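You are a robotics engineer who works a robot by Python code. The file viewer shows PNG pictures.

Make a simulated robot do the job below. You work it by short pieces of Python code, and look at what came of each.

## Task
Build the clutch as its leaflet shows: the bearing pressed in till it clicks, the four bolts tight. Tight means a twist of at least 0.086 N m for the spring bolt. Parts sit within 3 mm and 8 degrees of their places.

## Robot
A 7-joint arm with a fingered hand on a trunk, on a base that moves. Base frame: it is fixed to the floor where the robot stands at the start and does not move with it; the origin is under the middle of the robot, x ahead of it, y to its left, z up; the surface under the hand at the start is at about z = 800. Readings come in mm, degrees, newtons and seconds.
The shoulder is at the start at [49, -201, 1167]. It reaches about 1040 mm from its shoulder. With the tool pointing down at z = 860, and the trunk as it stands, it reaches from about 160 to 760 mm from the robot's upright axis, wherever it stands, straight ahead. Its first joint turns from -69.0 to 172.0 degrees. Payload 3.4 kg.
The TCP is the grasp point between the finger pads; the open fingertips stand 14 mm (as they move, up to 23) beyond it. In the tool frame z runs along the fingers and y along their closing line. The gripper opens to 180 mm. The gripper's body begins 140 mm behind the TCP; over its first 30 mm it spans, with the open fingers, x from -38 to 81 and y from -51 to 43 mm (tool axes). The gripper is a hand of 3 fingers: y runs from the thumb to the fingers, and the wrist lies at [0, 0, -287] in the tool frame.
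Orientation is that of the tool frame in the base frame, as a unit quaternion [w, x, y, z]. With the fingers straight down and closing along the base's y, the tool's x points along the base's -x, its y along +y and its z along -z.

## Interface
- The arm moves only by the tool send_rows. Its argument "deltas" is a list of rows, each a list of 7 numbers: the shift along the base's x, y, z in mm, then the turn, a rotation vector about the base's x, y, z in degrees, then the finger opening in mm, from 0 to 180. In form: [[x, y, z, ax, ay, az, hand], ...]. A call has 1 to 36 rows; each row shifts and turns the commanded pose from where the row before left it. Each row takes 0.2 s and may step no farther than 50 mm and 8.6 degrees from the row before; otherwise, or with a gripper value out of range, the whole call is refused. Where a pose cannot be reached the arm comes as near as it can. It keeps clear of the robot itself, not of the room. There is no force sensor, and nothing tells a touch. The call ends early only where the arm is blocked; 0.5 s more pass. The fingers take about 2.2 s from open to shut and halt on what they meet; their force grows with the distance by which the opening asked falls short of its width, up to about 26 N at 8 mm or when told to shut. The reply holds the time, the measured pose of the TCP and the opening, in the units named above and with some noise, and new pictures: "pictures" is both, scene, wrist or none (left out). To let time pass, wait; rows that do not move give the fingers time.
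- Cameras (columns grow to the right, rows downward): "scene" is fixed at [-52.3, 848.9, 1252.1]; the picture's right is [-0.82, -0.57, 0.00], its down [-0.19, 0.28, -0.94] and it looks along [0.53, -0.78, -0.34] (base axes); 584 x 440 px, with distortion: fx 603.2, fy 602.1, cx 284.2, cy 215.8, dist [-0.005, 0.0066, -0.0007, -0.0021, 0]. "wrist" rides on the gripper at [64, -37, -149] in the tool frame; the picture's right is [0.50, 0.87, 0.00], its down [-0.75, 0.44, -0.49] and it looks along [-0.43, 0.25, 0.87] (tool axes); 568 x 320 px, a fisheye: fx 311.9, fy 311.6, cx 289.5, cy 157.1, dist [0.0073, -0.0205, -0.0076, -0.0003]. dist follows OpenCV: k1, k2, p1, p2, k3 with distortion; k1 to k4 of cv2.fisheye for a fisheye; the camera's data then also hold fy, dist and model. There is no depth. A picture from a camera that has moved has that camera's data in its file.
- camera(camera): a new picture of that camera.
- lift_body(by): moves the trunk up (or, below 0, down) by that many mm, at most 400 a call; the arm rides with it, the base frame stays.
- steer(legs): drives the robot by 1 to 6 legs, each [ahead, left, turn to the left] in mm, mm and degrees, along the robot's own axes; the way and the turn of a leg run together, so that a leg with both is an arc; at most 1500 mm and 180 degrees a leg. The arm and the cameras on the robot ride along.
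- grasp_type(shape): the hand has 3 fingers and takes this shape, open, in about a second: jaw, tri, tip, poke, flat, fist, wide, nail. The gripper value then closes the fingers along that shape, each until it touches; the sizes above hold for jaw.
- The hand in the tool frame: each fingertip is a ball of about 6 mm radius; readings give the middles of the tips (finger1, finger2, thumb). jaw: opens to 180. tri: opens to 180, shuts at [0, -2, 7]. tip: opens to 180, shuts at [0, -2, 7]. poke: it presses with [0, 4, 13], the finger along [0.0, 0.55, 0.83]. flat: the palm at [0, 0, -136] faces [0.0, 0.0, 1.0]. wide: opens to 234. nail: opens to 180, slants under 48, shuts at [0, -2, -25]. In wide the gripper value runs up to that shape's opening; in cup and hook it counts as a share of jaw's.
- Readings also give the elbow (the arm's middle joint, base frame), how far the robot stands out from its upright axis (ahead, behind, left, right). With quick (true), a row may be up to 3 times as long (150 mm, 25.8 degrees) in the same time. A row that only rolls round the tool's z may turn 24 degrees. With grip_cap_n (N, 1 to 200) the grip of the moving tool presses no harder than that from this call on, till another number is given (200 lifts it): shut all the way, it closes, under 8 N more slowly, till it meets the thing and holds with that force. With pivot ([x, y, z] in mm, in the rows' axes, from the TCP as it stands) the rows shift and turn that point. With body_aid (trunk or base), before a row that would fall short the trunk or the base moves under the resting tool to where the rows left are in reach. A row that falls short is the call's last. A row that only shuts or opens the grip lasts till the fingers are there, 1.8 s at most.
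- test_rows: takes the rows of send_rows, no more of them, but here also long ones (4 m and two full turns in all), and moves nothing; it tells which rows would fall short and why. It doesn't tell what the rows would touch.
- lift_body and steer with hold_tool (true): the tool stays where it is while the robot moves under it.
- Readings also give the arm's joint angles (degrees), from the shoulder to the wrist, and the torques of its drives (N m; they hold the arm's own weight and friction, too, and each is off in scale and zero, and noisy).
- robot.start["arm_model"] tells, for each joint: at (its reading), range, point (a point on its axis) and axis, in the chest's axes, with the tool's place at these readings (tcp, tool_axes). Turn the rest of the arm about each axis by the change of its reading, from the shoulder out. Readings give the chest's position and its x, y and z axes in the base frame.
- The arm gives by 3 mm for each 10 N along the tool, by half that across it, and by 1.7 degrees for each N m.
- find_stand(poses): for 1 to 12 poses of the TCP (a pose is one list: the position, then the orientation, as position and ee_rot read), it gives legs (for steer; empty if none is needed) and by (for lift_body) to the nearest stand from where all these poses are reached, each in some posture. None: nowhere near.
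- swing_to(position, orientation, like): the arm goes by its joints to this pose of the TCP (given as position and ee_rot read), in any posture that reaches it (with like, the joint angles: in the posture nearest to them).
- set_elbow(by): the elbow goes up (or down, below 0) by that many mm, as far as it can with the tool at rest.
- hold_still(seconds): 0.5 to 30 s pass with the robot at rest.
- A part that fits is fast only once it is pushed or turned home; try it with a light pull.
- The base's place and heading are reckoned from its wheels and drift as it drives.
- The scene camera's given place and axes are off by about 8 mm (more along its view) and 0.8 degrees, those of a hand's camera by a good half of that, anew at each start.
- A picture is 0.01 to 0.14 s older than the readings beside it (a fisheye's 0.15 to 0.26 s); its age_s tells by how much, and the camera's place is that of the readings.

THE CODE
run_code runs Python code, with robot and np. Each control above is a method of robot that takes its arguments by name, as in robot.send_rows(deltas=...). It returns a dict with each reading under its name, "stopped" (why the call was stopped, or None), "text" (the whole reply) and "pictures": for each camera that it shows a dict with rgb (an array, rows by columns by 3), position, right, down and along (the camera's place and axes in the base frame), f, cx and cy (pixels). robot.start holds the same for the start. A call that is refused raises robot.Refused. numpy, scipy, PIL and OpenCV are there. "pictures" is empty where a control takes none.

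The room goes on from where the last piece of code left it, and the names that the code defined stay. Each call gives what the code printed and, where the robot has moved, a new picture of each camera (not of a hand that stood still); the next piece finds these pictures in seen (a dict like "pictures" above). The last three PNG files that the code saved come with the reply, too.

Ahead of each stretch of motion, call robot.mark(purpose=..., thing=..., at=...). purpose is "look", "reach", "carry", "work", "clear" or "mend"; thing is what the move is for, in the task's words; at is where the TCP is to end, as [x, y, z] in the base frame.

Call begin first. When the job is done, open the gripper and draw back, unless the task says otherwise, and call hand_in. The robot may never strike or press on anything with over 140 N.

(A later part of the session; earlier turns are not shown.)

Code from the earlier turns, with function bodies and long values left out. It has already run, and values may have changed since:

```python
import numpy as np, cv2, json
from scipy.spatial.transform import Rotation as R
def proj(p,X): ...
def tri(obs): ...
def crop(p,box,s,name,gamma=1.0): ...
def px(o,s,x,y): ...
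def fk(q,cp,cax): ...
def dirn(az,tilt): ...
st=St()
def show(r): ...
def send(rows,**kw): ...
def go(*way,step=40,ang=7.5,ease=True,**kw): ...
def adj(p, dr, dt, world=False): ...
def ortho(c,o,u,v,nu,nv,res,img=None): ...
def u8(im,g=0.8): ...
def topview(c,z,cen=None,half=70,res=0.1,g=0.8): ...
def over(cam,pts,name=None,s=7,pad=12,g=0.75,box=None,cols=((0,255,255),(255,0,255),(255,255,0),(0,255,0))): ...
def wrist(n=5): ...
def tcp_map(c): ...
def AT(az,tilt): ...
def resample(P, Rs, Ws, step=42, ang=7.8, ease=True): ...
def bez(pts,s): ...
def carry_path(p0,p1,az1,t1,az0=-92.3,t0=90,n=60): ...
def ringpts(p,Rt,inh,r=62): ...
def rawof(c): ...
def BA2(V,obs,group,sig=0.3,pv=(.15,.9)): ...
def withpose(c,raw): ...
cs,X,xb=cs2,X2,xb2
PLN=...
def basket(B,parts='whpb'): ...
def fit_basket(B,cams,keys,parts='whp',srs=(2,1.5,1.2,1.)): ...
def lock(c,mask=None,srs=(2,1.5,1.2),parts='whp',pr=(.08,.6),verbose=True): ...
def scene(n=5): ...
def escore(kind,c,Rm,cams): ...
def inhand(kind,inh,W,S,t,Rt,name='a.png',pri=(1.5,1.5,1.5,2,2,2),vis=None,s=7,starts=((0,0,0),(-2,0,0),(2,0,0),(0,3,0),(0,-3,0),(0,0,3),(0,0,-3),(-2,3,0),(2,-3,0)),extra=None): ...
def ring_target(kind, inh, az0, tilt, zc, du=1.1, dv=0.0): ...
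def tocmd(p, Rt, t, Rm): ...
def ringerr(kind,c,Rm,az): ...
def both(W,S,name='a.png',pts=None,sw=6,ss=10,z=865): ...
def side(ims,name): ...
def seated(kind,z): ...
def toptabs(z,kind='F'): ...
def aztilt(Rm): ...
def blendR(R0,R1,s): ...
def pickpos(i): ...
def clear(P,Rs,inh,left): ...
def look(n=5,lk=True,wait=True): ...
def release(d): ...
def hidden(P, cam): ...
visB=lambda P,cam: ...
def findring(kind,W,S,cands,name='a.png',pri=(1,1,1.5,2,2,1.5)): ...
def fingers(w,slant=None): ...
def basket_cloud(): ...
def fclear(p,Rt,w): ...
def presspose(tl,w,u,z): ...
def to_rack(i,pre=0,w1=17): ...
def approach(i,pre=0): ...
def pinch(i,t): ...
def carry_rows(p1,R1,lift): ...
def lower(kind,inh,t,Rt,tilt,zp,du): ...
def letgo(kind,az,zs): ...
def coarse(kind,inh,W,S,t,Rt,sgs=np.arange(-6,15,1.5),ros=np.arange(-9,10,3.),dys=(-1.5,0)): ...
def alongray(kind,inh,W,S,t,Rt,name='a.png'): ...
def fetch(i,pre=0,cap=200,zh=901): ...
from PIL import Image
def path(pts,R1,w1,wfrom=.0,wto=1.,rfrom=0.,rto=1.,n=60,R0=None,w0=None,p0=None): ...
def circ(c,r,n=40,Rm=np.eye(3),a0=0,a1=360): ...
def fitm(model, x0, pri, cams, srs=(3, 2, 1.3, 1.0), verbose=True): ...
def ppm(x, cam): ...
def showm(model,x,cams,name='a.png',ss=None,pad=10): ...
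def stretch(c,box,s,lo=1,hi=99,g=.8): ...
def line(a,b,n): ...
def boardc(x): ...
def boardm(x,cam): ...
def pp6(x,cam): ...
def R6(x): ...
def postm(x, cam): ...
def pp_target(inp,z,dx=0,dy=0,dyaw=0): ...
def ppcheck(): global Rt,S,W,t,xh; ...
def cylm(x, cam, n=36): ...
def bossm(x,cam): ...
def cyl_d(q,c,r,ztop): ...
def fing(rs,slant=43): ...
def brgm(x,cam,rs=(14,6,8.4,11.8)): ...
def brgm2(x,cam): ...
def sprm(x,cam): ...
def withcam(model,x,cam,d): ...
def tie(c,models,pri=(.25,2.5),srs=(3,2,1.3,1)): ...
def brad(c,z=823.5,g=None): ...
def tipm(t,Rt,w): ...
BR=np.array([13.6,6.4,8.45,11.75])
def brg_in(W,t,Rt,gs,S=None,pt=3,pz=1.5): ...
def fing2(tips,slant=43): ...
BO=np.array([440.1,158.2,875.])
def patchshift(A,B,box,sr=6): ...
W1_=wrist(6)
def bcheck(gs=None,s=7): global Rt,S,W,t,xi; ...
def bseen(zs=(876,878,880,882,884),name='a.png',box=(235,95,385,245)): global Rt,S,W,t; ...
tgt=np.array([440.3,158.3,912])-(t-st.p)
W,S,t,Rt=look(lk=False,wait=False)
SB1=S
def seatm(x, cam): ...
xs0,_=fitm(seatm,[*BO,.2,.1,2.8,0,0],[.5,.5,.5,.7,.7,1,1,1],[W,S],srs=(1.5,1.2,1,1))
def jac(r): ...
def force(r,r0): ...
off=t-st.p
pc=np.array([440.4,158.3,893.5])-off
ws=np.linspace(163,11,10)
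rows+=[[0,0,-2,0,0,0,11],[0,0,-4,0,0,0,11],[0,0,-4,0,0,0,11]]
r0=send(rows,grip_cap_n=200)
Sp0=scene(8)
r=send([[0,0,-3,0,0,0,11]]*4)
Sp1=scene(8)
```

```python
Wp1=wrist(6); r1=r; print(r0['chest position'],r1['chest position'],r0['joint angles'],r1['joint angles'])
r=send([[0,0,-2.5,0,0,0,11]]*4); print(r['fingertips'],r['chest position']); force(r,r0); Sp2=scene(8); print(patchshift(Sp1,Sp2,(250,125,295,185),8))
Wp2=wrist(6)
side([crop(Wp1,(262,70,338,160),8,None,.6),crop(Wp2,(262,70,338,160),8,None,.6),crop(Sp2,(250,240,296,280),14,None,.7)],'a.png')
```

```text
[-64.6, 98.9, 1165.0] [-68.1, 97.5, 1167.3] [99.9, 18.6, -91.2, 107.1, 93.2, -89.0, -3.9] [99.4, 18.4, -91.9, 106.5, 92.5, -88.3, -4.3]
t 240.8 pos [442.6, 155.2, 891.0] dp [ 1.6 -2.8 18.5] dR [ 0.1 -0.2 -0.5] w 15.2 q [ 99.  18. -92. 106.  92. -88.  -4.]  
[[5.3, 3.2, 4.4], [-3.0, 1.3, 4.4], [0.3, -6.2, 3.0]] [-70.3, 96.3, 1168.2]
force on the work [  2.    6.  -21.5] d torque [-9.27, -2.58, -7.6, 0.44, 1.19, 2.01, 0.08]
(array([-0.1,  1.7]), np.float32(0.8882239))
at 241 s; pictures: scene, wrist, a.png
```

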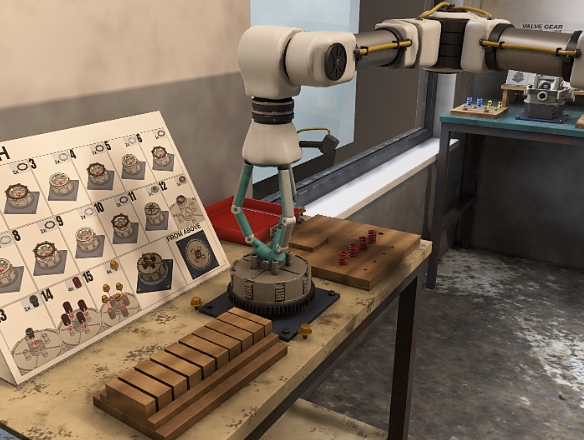

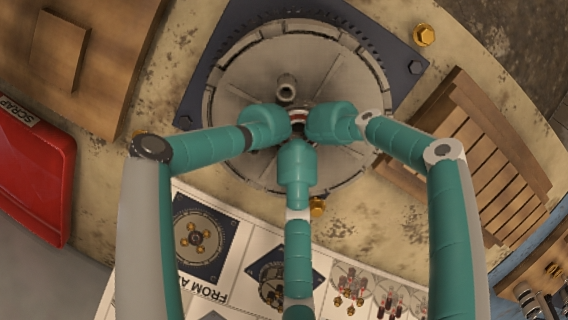

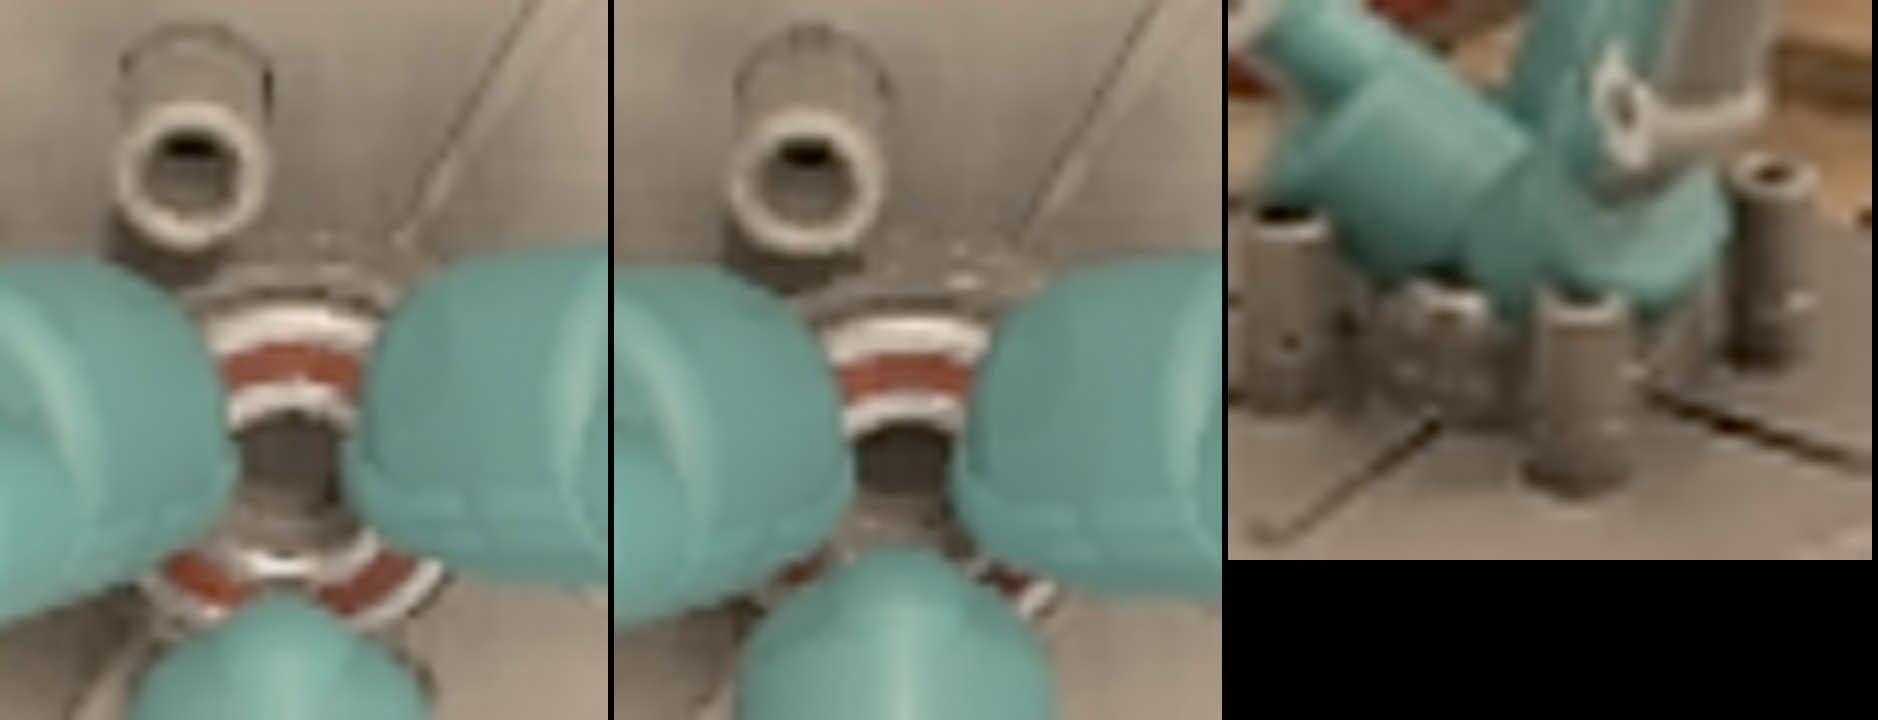

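```python
r=robot.hold_still(seconds=.5); show(r); print(r['fingertips'],r['chest position']); force(r,r0); r2=r
Sp3=scene(8); print(patchshift(Sp2,Sp3,(250,125,295,185),8)); Wp3=wrist(6)
side([crop(Wp3,(242,60,358,190),7,None,.6),crop(Sp3,(235,215,310,285),13,None,.7)],'a.png')
```

```text
t 241.3 pos [442.7, 155.2, 890.6] dp [ 1.7 -2.8 18.1] dR [-0.  -0.3 -0.5] w 15.4 q [ 99.  18. -92. 106.  92. -88.  -4.]  
[[5.3, 3.2, 4.4], [-2.5, 1.2, 2.5], [0.3, -6.2, 3.0]] [-70.2, 96.0, 1168.2]
force on the work [  2.2   6.4 -20.9] d torque [-8.68, -2.65, -7.38, 0.16, 1.21, 2.24, 0.09]
(array([0. , 0.2]), np.float32(0.98858047))
at 241 s; pictures: scene, wrist, a.png
```

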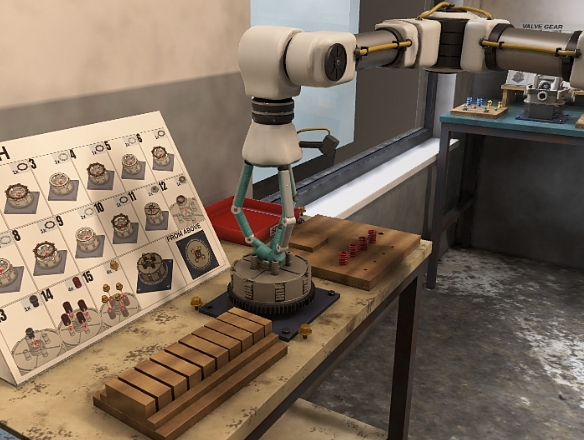

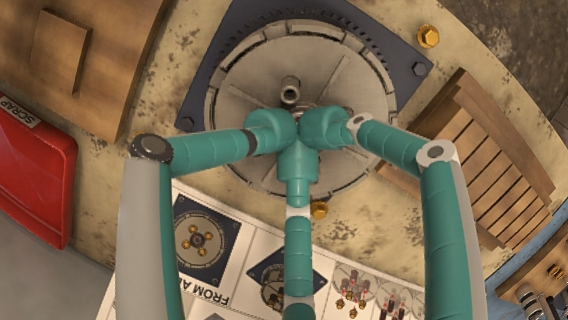

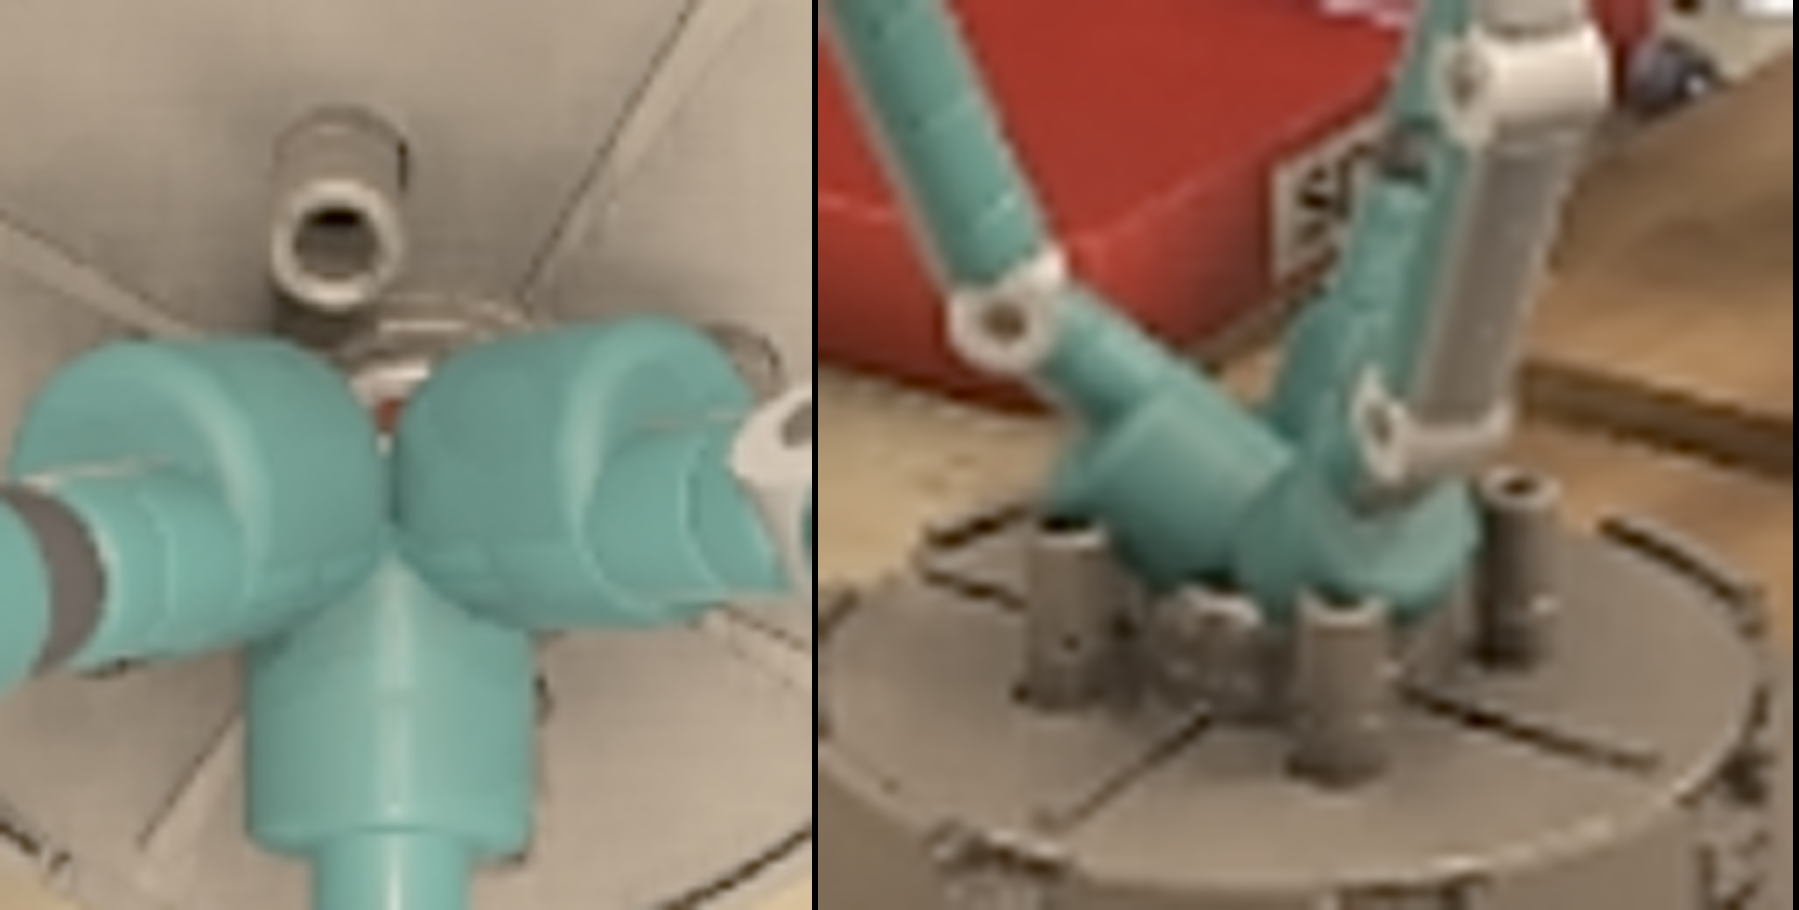

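```python
robot.mark(purpose='clear',thing='bearing',at=list(map(float,st.p+[0,0,40])))
r=send([[0,0,8,0,0,0,11],[0,0,9,0,0,0,11],[0,0,9,0,0,0,11],[0,0,9,0,0,0,25],[0,0,5,0,0,0,42]]); print(r['fingertips'])
W,S,t,Rt=look(n=8,lk=False); cs['B2']=W; SB2=S
xs1,_=max((fitm(seatm,[*BO,.2,.1,dz,0,0],[.5,.5,.5,.7,.7,1,1,1],[W,S],srs=(1.5,1.2,1,1)) for dz in(0,1.4,2.8)),key=lambda o:o[1])
showm(seatm,xs1,[W,S],ss=(13,22),pad=8)
side([stretch(SB1,(252,244,292,274),23),stretch(S,(252,244,292,274),23)],'b.png')
side([topview(cs['B1'],875.4,BO,24,.05),topview(W,875.4,BO,24,.05)],'c.png')
```

```text
t 243.7 pos [440.4, 156.9, 914.0] dp [-0.6 -1.1  1.5] dR [ 0.3  0.2 -0.5] w 41.8 q [101.  18. -90. 107.  94. -90.  -4.]  
[[24.0, 14.4, 7.7], [-23.4, 12.7, 7.0], [0.0, -27.0, 6.2]]
t 244.2 pos [440.4, 157.0, 913.8] dp [-0.6 -1.   1.3] dR [ 0.3  0.2 -0.4] w 41.8 q [101.  18. -90. 107.  94. -90.  -4.]  
loc 51 [-0.  -0.   0.  -2.3 -0.8  0. ] med 0.07
tcp map [439.9 157.8 910.3] minus cmd [-1.1 -0.3 -2.1] rot [ 0.2  0.2 -0.4]
fit [439.84 158.2  875.56   0.46   0.37   0.64  -0.19  -0.01] score 149 of 198
fit [439.86 158.22 875.41   0.4    0.32   0.92  -0.21   0.06] score 148 of 195
fit [439.86 158.22 875.4    0.38   0.3    1.02  -0.16   0.22] score 149 of 195
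at 244 s; pictures: scene, wrist, a.png, b.png, c.png
```

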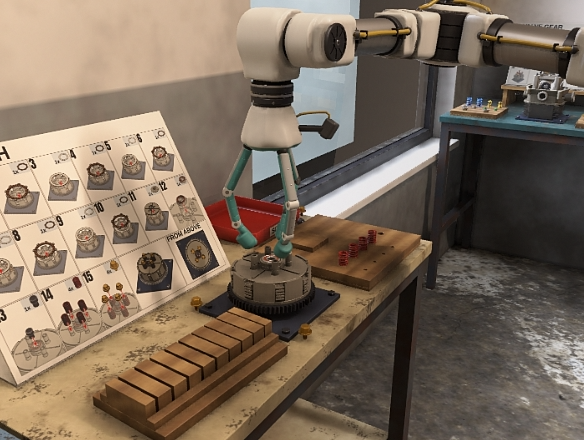

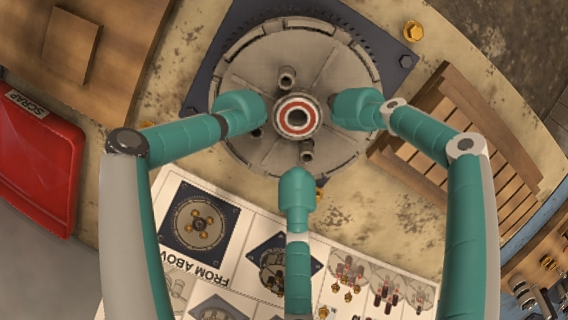

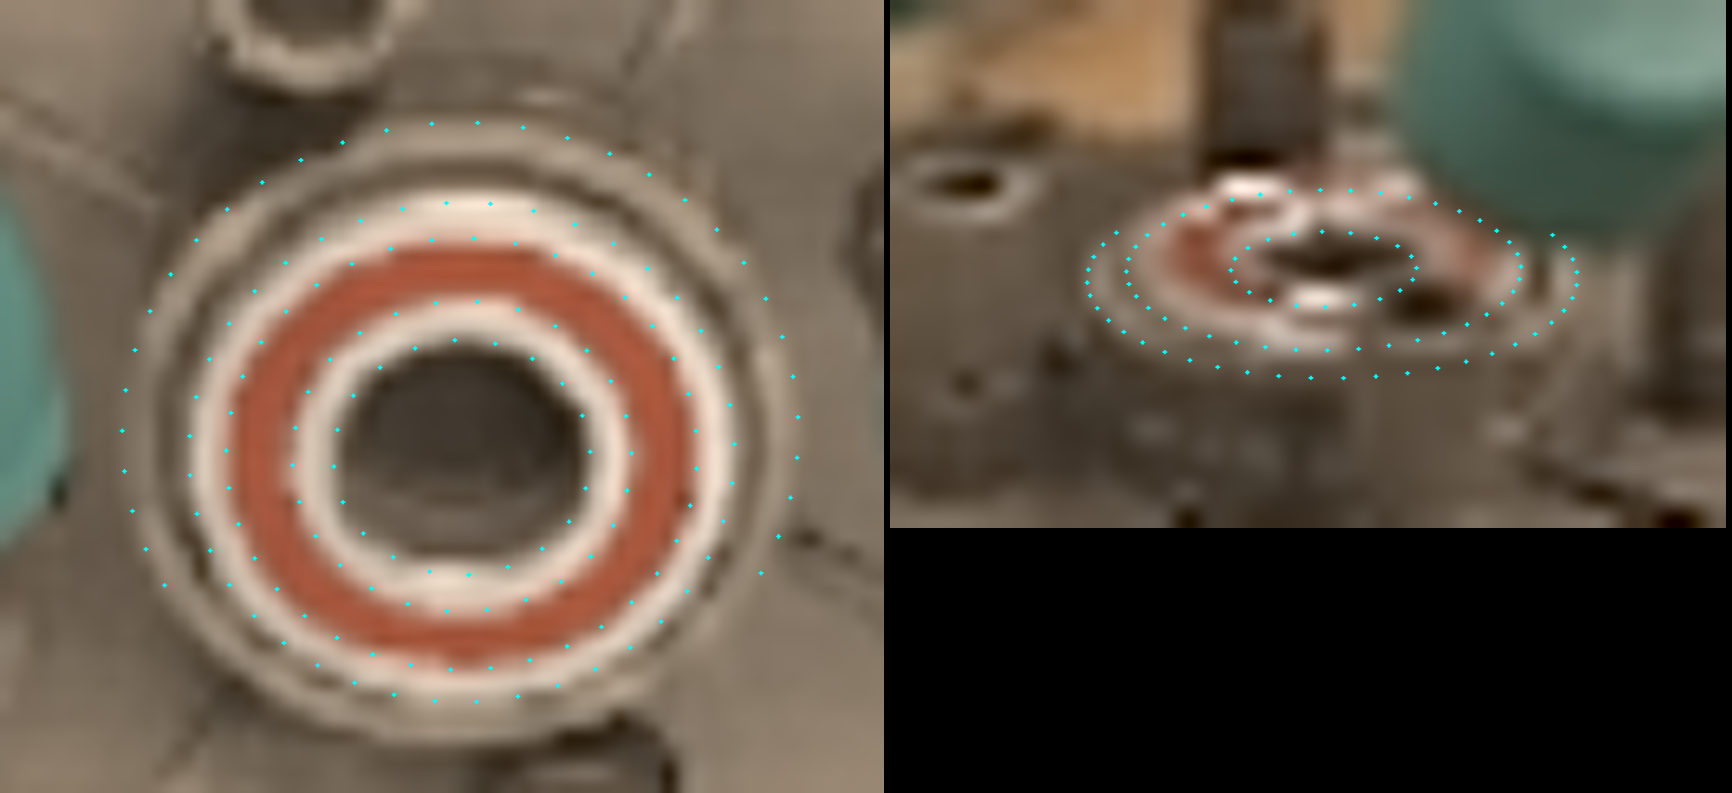

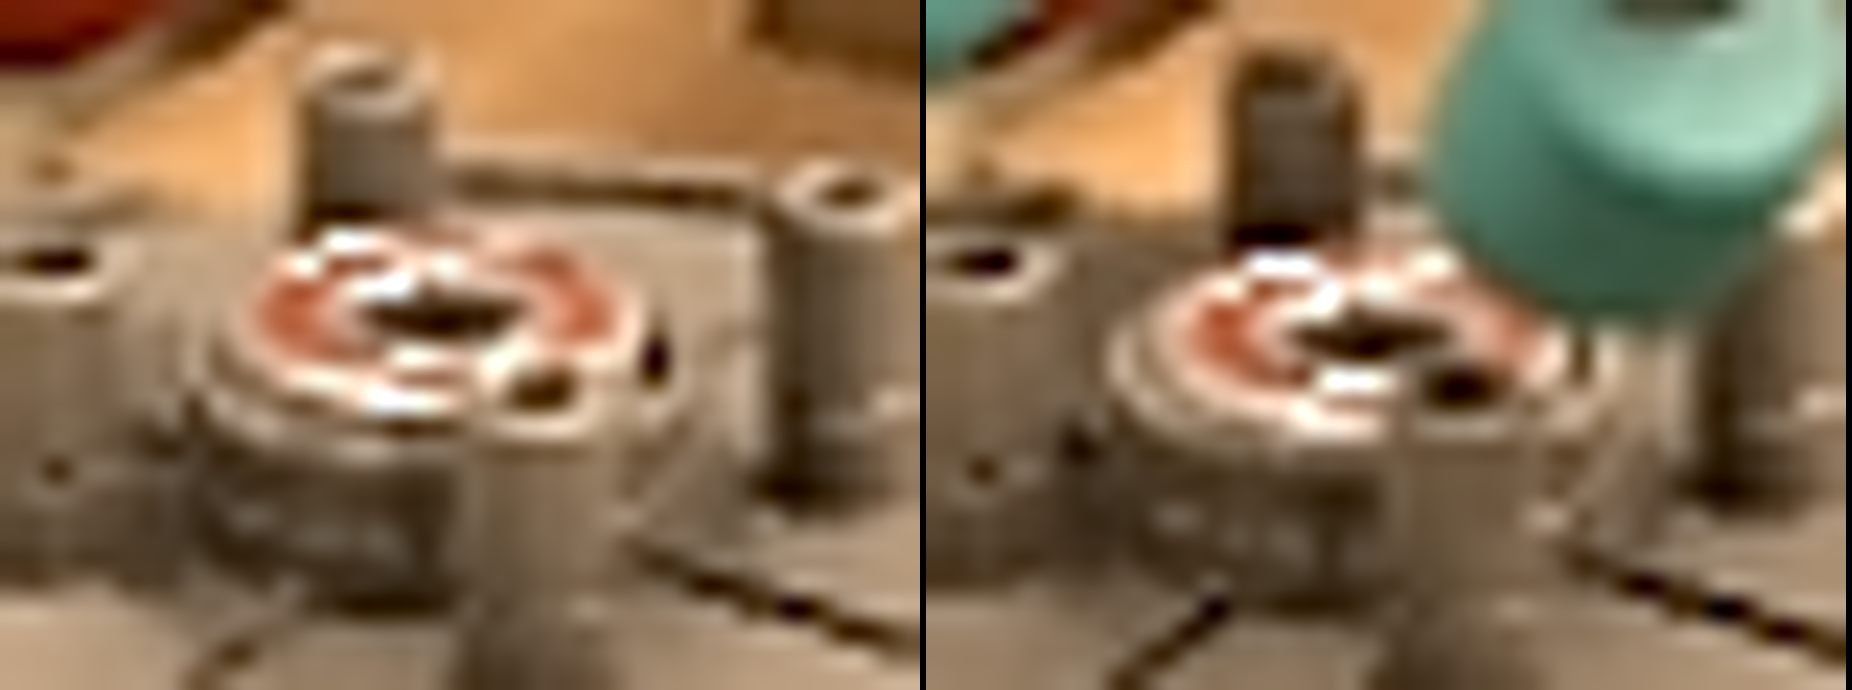

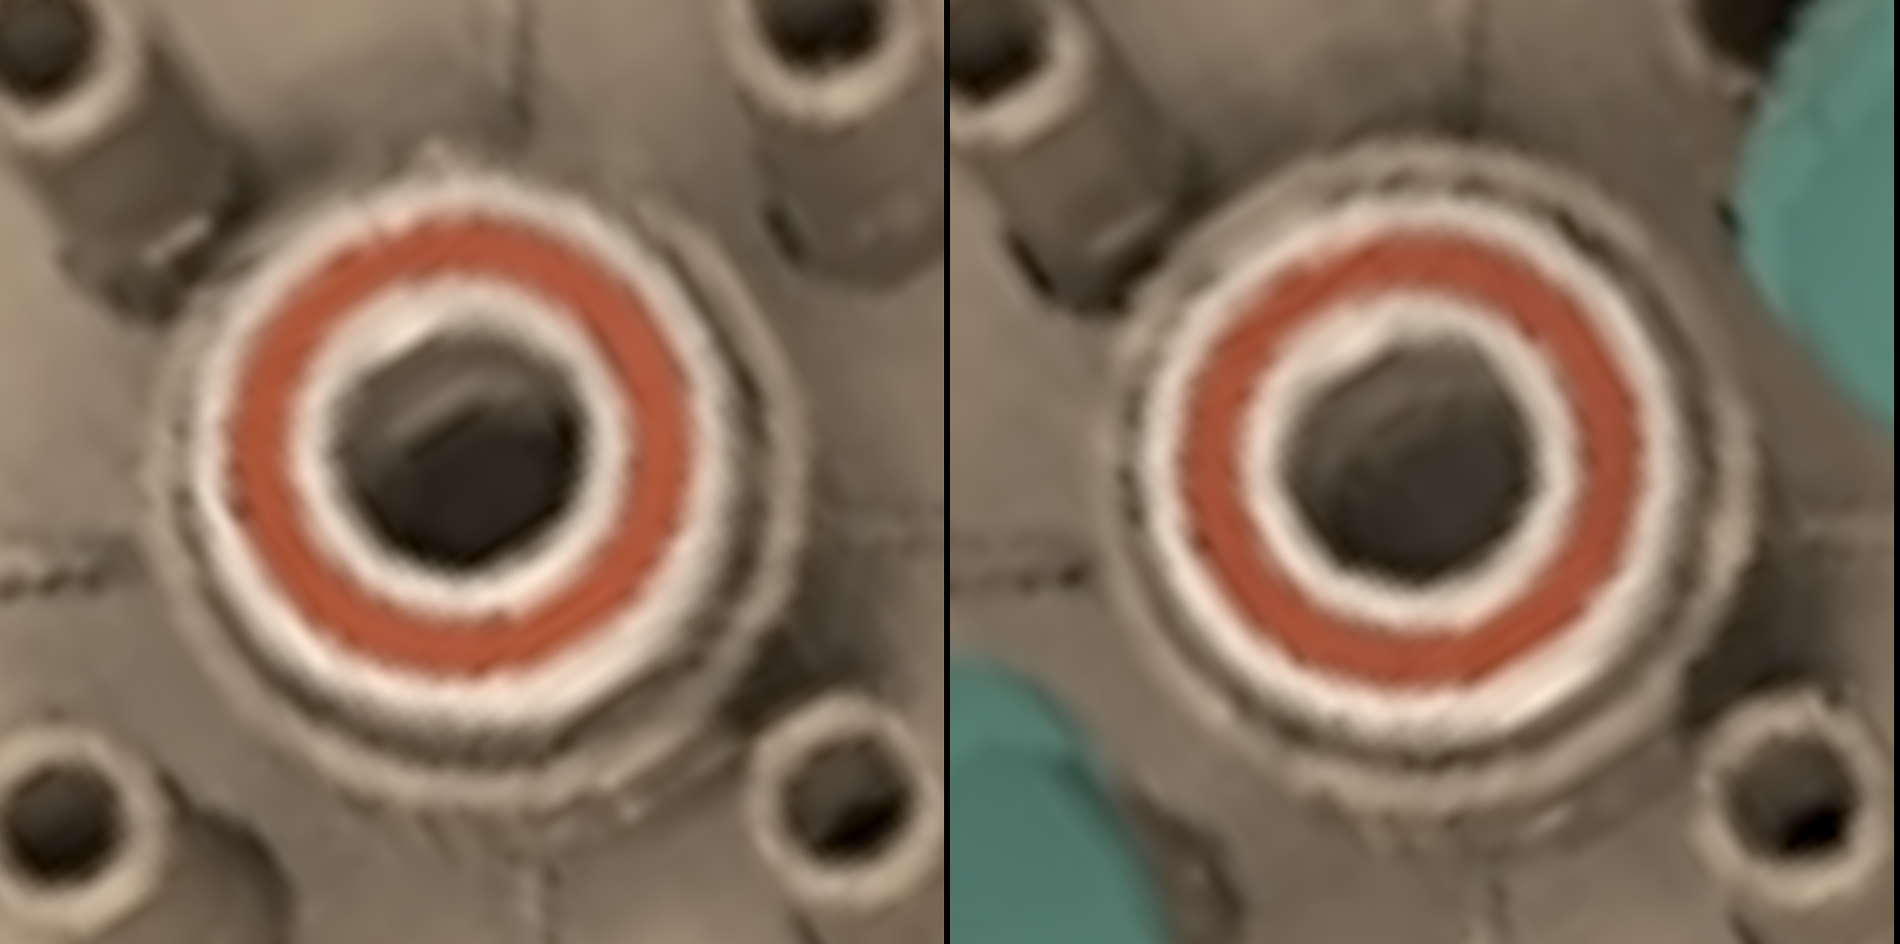

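```python
def floorm(x,cam):
    a,ta=circ(x[:3],16.9,48); b,tb=circ(x[:3]-[0,0,x[3]],x[4],30); c,tc=circ(x[:3],x[5],48)
    e=cam['position']-x[:3]; eh=e[:2]/np.linalg.norm(e[:2])
    return np.vstack([a,b,c]),np.vstack([ta,tb,tc]),np.r_[np.ones(78),np.ones(48)*.7]
for k,c0 in(('A4',[440,158.2,875.5]),('A3',[501.2,-45.8,842.9])):
    x,_=fitm(floorm,[*c0,5.5,6.5,14.8],[1,1,.01,3,1,1],[cs[k]],srs=(2,1.5,1.,1.))
    if k=='A4': xf=x
# bearing's thickness, from the bore's lower edge while it was held up
def borem(x,cam):
    P,T,v=brgm(x[:3],cam,BR); b,tb=circ(x[:3]-[0,0,x[3]],6.,30); e=cam['position']-x[:3]; eh=e[:2]/np.linalg.norm(e[:2])
    return np.vstack([P,b]),np.vstack([T,tb]),np.r_[v,((b-x[:3])[:,:2]@eh<-2)*2.]
c=W1_; t1,R1=tcp_map(c); x,_=fitm(borem,[*(t1+R1@[-.15,6.74,-27.95]),7.5],[1,1,.1,2],[c],srs=(2,1.5,1.,1.))
side([over(cs['A4'],[floorm(xf,cs['A4'])[0]],s=12,pad=6),over(c,[borem(x,c)[0][borem(x,c)[2]>0]],s=13,pad=6)],'a.png')
```

```text
fit [440.11 158.25 875.5    6.82   6.87  15.05] score 72 of 97
fit [501.42 -45.8  842.9    6.64   6.71  15.08] score 63 of 90
fit [ 520.78 -156.47  835.1     7.21] score 66 of 98
at 244 s; pictures: a.png
```

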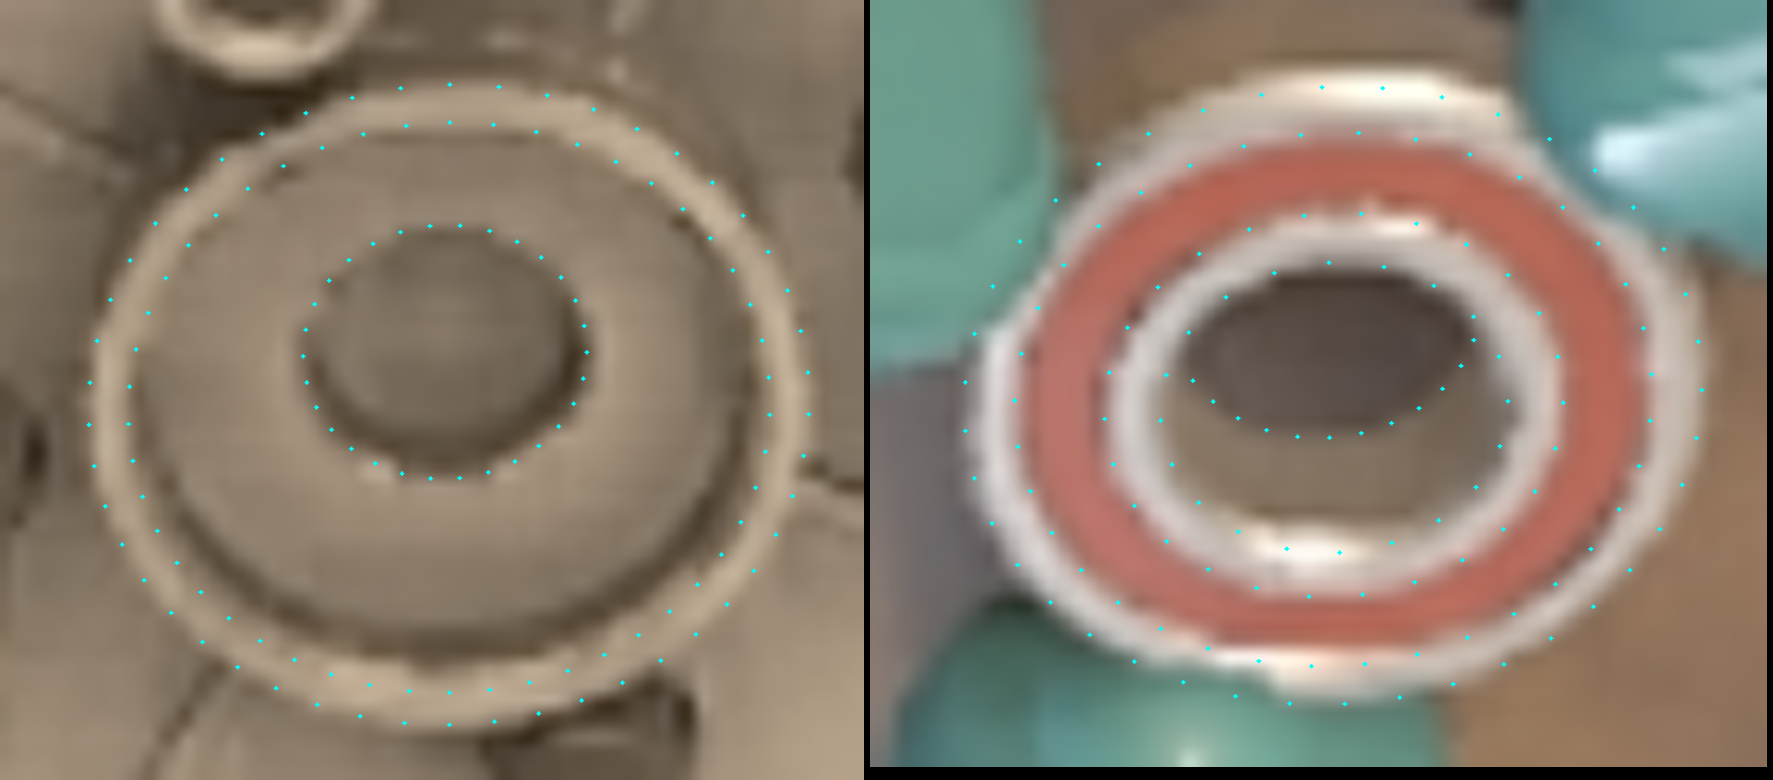

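```python
ims=[]
for k in('A5','A7','A8','W0'):
    c=cs[k]; u=proj(c,[[590,-163,805]])[0].astype(int); h=30 if k!='W0' else 20
    ims.append(stretch(c,(u[0]-h,u[1]-h,u[0]+h,u[1]+h),460/(2*h),1,99,.55)); print(k,c['position'],u)
side(ims,'a.png')
c=W1_; u=proj(c,[[592,-163,805]])[0].astype(int); print(u,c['position'])
side([stretch(c,(u[0]-32,u[1]-32,u[0]+32,u[1]+32),14,1,99,.5),stretch(scene(16),(285,205,320,235),26,1,90,.6)],'b.png')
# leaflet step 13
c=cs['B1']; print(proj(c,[[580,480,810]]))
L=PLN['L']; im,_=ortho(cs['A4'],L['o']+L['u']*425+L['v']*95,-L['u'],-L['v'],1750,400,.243); Image.fromarray(u8(im,.8)).save('c.png')
```

```text
A5 [ 442.1 -210.1 1006.7] [241 189]
A7 [ 445.8 -205.  1014.5] [240 181]
A8 [ 456.9 -206.4  949.7] [237 227]
W0 [ 402.7  -56.5 1271.9] [173  69]
[239 220] [ 456.6 -208.1  959.5]
[[425.5 285. ]]
at 244 s; pictures: a.png, b.png, c.png
```

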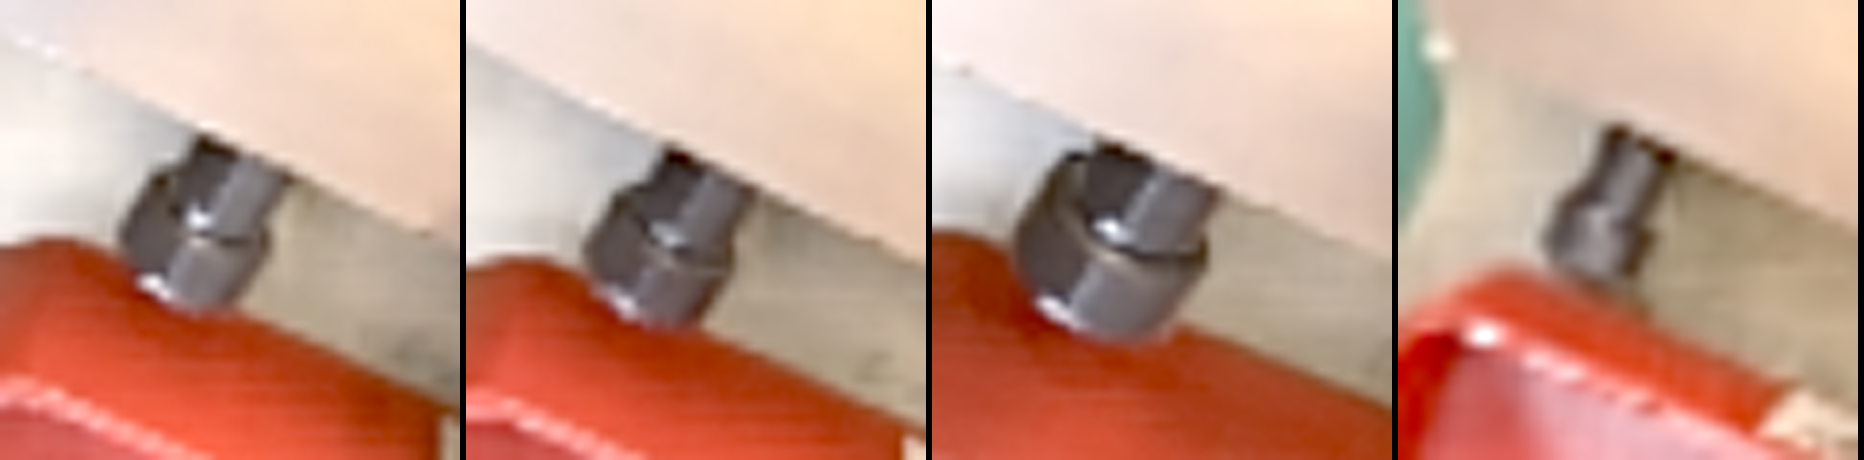

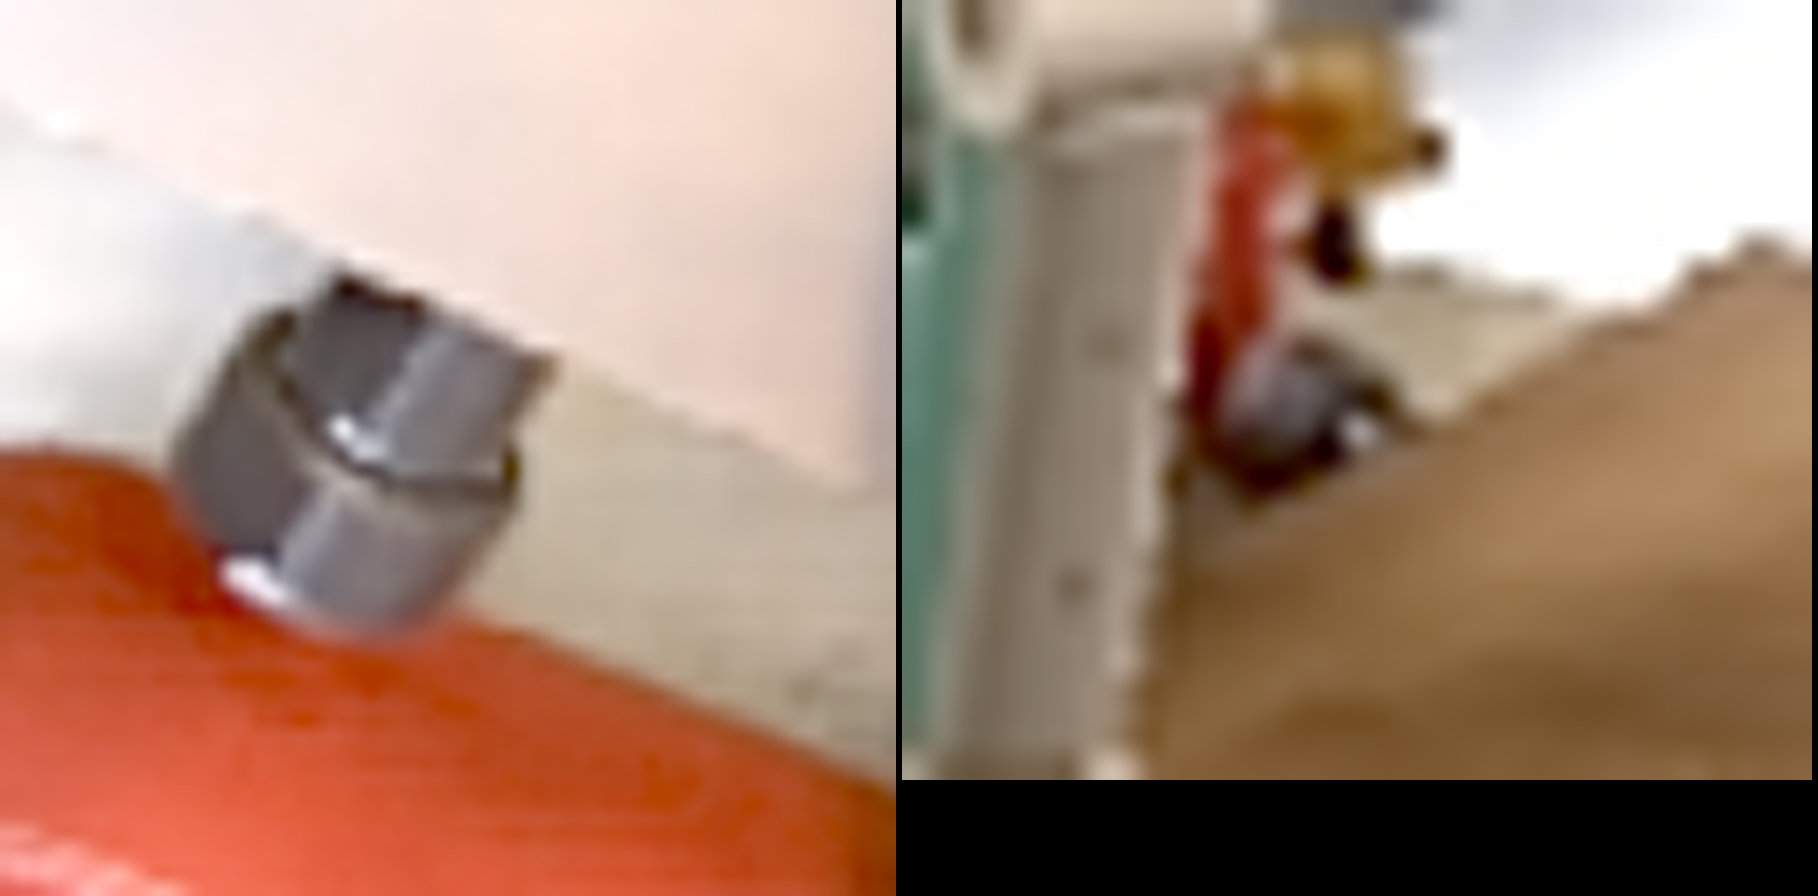

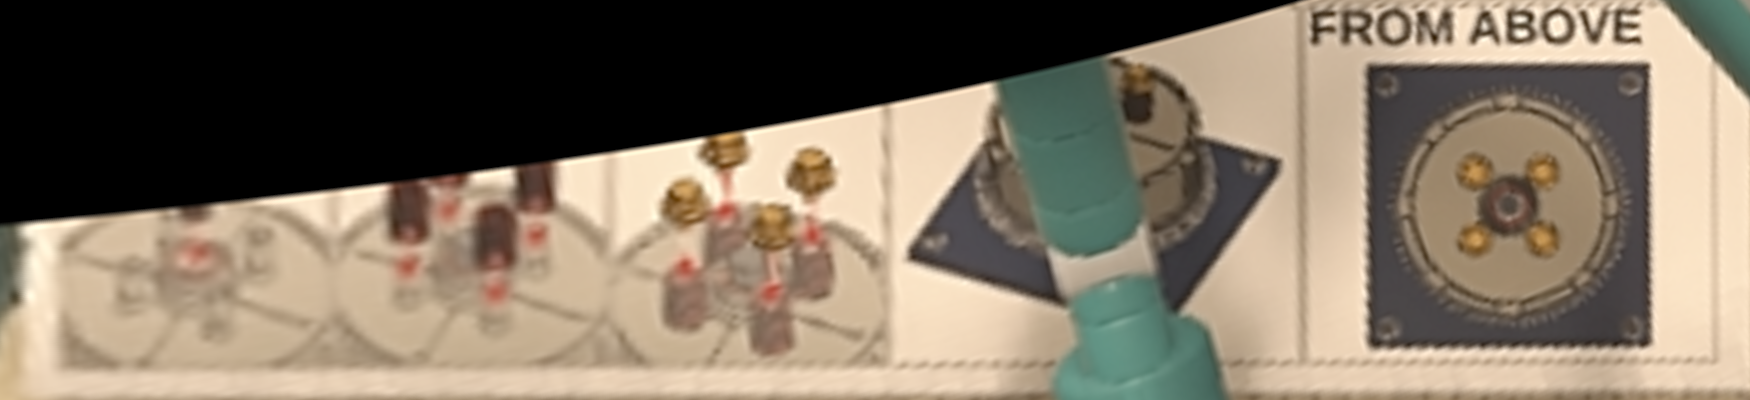

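```python
def axframe(a):
    a=np.array(a,float); a/=np.linalg.norm(a); u=np.cross(a,[0,0,1.] if abs(a[2])<.9 else [1.,0,0]); u/=np.linalg.norm(u); return np.c_[u,np.cross(a,u),a]
def hits(P,e,cyls,shr=.25):
    # is the way from P to e (both in the part's frame) blocked by a cylinder?
    d=e-P; d/=np.linalg.norm(d,axis=1)[:,None]; s=np.arange(.3,45,.5); Q=P[:,None]+s[None,:,None]*d[:,None]; rr=np.hypot(Q[...,0],Q[...,1]); h=np.zeros(len(P),bool)
    for r_,z0,z1 in cyls: h|=((rr<r_-shr)&(Q[...,2]>z0+shr)&(Q[...,2]<z1-shr)).any(1)
    return h
def cylsm(c,Rm,cyls,cam,n=32,m=8,vis=True):
    e=(cam['position']-c)@Rm; dh=np.hypot(*e[:2]); a0=np.arctan2(e[1],e[0]); P=[];T=[]
    for r_,z0,z1 in cyls:
        for z in(z0,z1):
            p,t_=circ([0,0,z],r_,n); P.append(p); T.append(t_)
        for sg in(1,-1):
            a=a0+sg*np.arccos(min(r_/dh,.999)); p,t_=line([r_*np.cos(a),r_*np.sin(a),z0],[r_*np.cos(a),r_*np.sin(a),z1],m); P.append(p); T.append(t_)
    P=np.vstack(P); T=np.vstack(T); v=~hits(P,e,cyls) if vis else np.ones(len(P),bool)
    return P@Rm.T+c,T@Rm.T,v*1.
def board_hides(P,cam):
    k=(815.4-P[:,2])/(cam['position'][2]-P[:,2]); Q=P+(cam['position']-P)*k[:,None]; return (P[:,2]<815.4)&(Q[:,0]<570.5-(Q[:,1]+204)*.029+1)
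def pushm(x,cam,bh=True):
    # junction (3), azimuth, elevation, Rh, Lh, Rs, Ls
    P,T,v=cylsm(x[:3],axframe(dirn(x[3],-x[4])),[(x[5],0,x[6]),(x[7],-x[8],0)],cam)
    return P,T,v*(~board_hides(P,cam) if bh else 1)
# tie each near view to the board and the springs
xb=np.array([453.0,-89.3,815.4,2.0,114.6,120.7]); xsp=np.array([401.4,-4.8,1.6,-40.05,838.8,8.2,5.6])
TV={}
for k in('A5','A6','A7','A8'):
    TV[k]=tie(adj(cs[k],np.zeros(3),np.array([-1,0,-1.]),True) if k!='A5' else cs[k],[(boardm,xb),(sprm,xsp)],srs=(5,3,2,1.3,1))
j0=tri([(TV['A8'],px((207,197),460/60,1117-932,215)),(scene(4),px((285,205),26,1325-902,435))]); print(j0)
xu,_=fitm(pushm,[*j0[0],0,5,8.3,10,5.6,12],[3,3,3,10,8,1,2,1,.5],[TV[k] for k in('A5','A7','A8')],srs=(4,3,2,1.3,1))
showm(pushm,xu,[TV['A5'],TV['A7'],TV['A8'],cs['W0'],scene(8)],ss=(10,10,10,10,10),pad=7)
side([over(TV[k],[boardm(xb,TV[k])[0],sprm(xsp,TV[k])[0]],s=2.3,box=(150,0,568,300)) for k in('A7','A8')],'b.png')
```

```text
fit [ 0.96 -0.75  0.18 -3.55 -1.6  -3.39] score 124 of 191
fit [-1.1   1.69 -0.51  2.02  1.23  3.16] score 71 of 128
fit [ 0.63 -0.2  -0.32 -2.38 -1.2  -2.33] score 71 of 127
fit [ 0.21  0.1   0.29 -0.74 -0.88  0.04] score 58 of 90
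(array([ 588.7, -167.7,  805.5]), [array([-0.7,  2.4]), array([0.5, 0.6])])
fit [ 597.86 -163.75  792.6    -0.69    6.64    8.3    11.84    6.1    12.31] score 54 of 80
at 244 s; pictures: a.png, b.png
```

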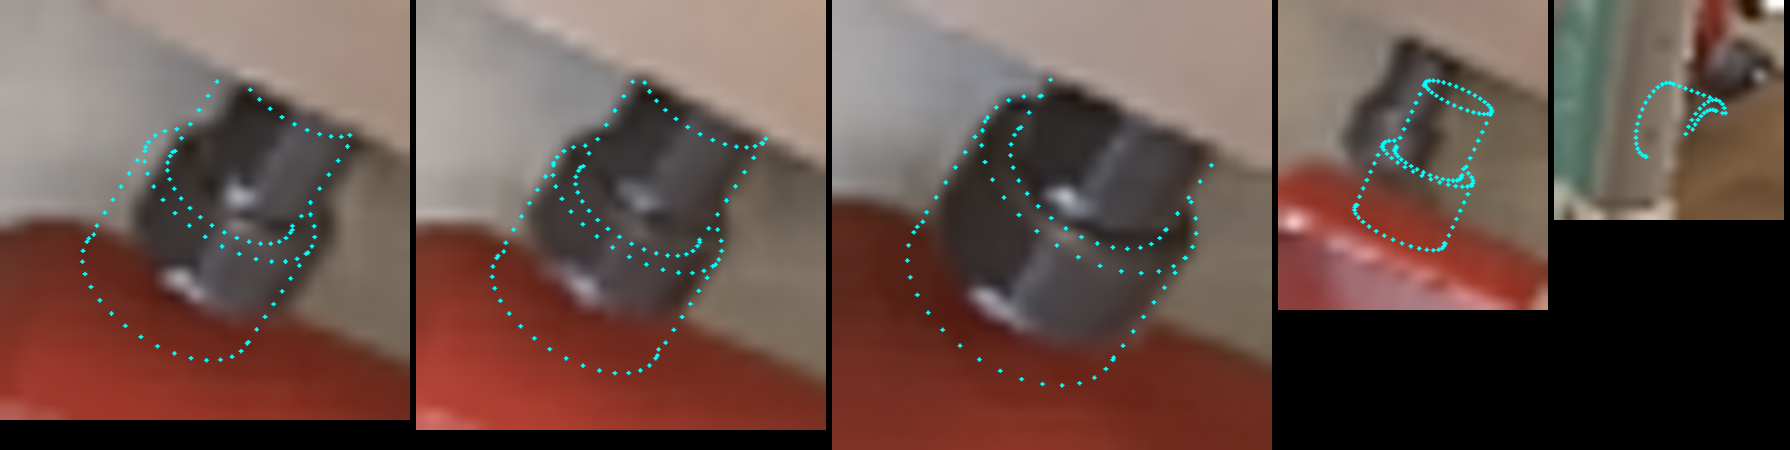

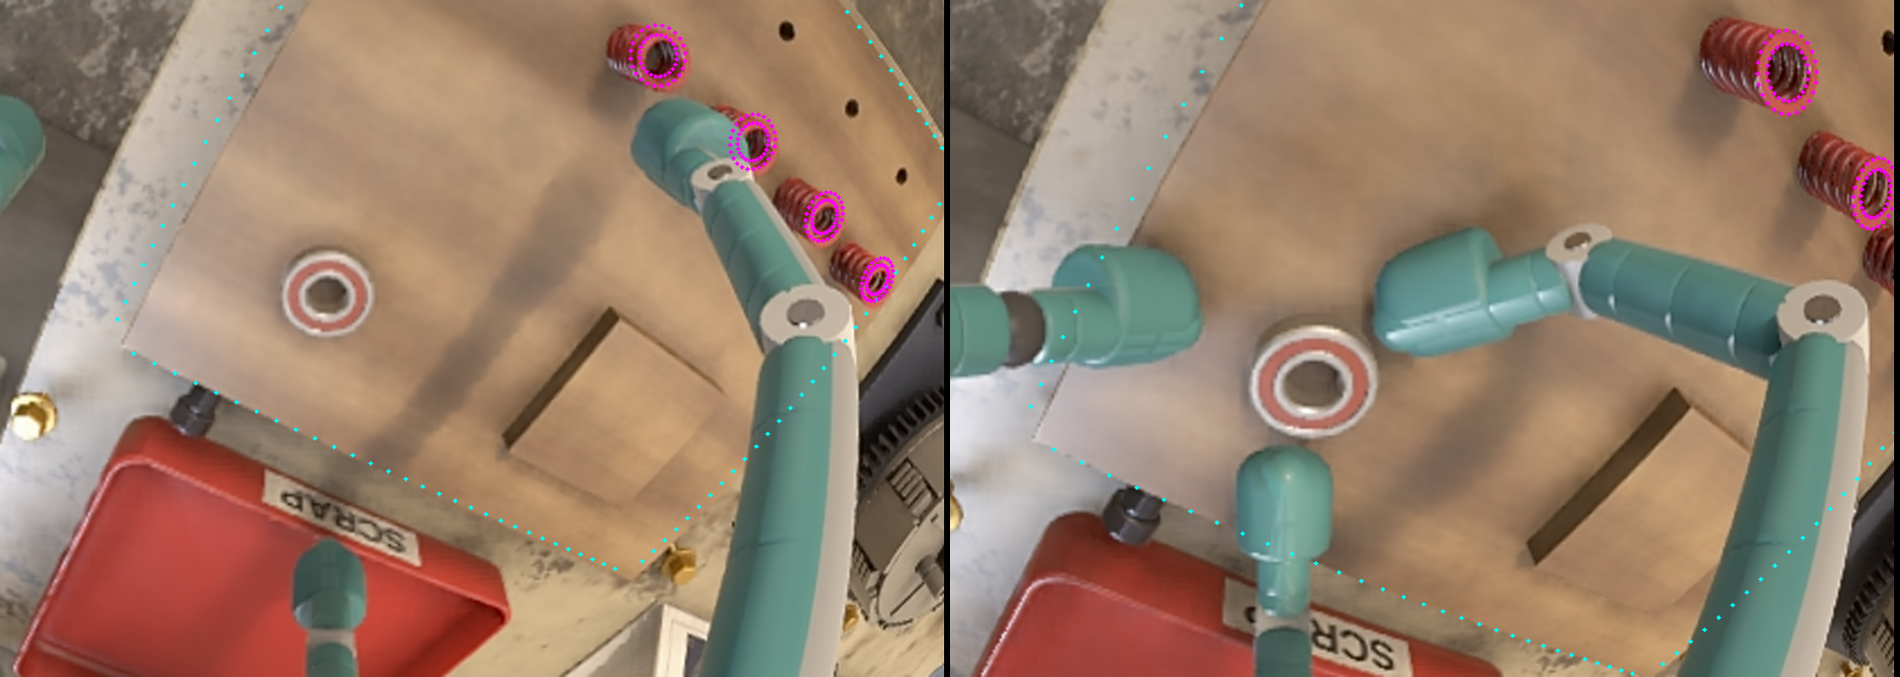

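```python
pc=np.array([598.,-194.,868.]); Rh_=AT(-17,90)
robot.mark(purpose='reach',thing='pusher',at=[598.,-194.,814.])
P,Rs,Ws=path([st.p+[20,-50,12],[570,-130,915],pc+[0,0,25],pc],Rh_,76,wfrom=.3)
rows=resample(P,Rs,Ws,step=42); print(len(rows),robot.test_rows(deltas=rows)['text'][:30])
r=send(rows); r=robot.hold_still(seconds=.5); show(r); print(r['fingertips'])
W=wrist(10); S=scene(12); t,Rt=tcp_map(W); print(t-st.p,np.degrees(R.from_matrix(Rt@st.R.T).as_rotvec())); cs['P0']=W; SP0=S
Image.fromarray(crop(W,(100,0,470,290),5.3,None,.7)).save('a.png')
```

```text
13 every row is in reach
fingerti
t 248.0 pos [596.8, -196.2, 870.3] dp [-1.2 -2.2  2.3] dR [-0.   0.3 -0.4] w 75.5 q [  96.   42.  -90.   81.   90.  -90. -124.]  
t 248.5 pos [596.8, -196.3, 870.4] dp [-1.2 -2.3  2.4] dR [-0.   0.3 -0.4] w 75.5 q [  96.   42.  -90.   81.   90.  -90. -124.]  
[[37.6, 21.6, 8.0], [-37.4, 22.1, 6.8], [0.4, -43.8, 7.4]]
[-2.9  0.4 -1.4] [-0.1  0.4 -0.5]
at 248 s; pictures: scene, wrist, a.png
```

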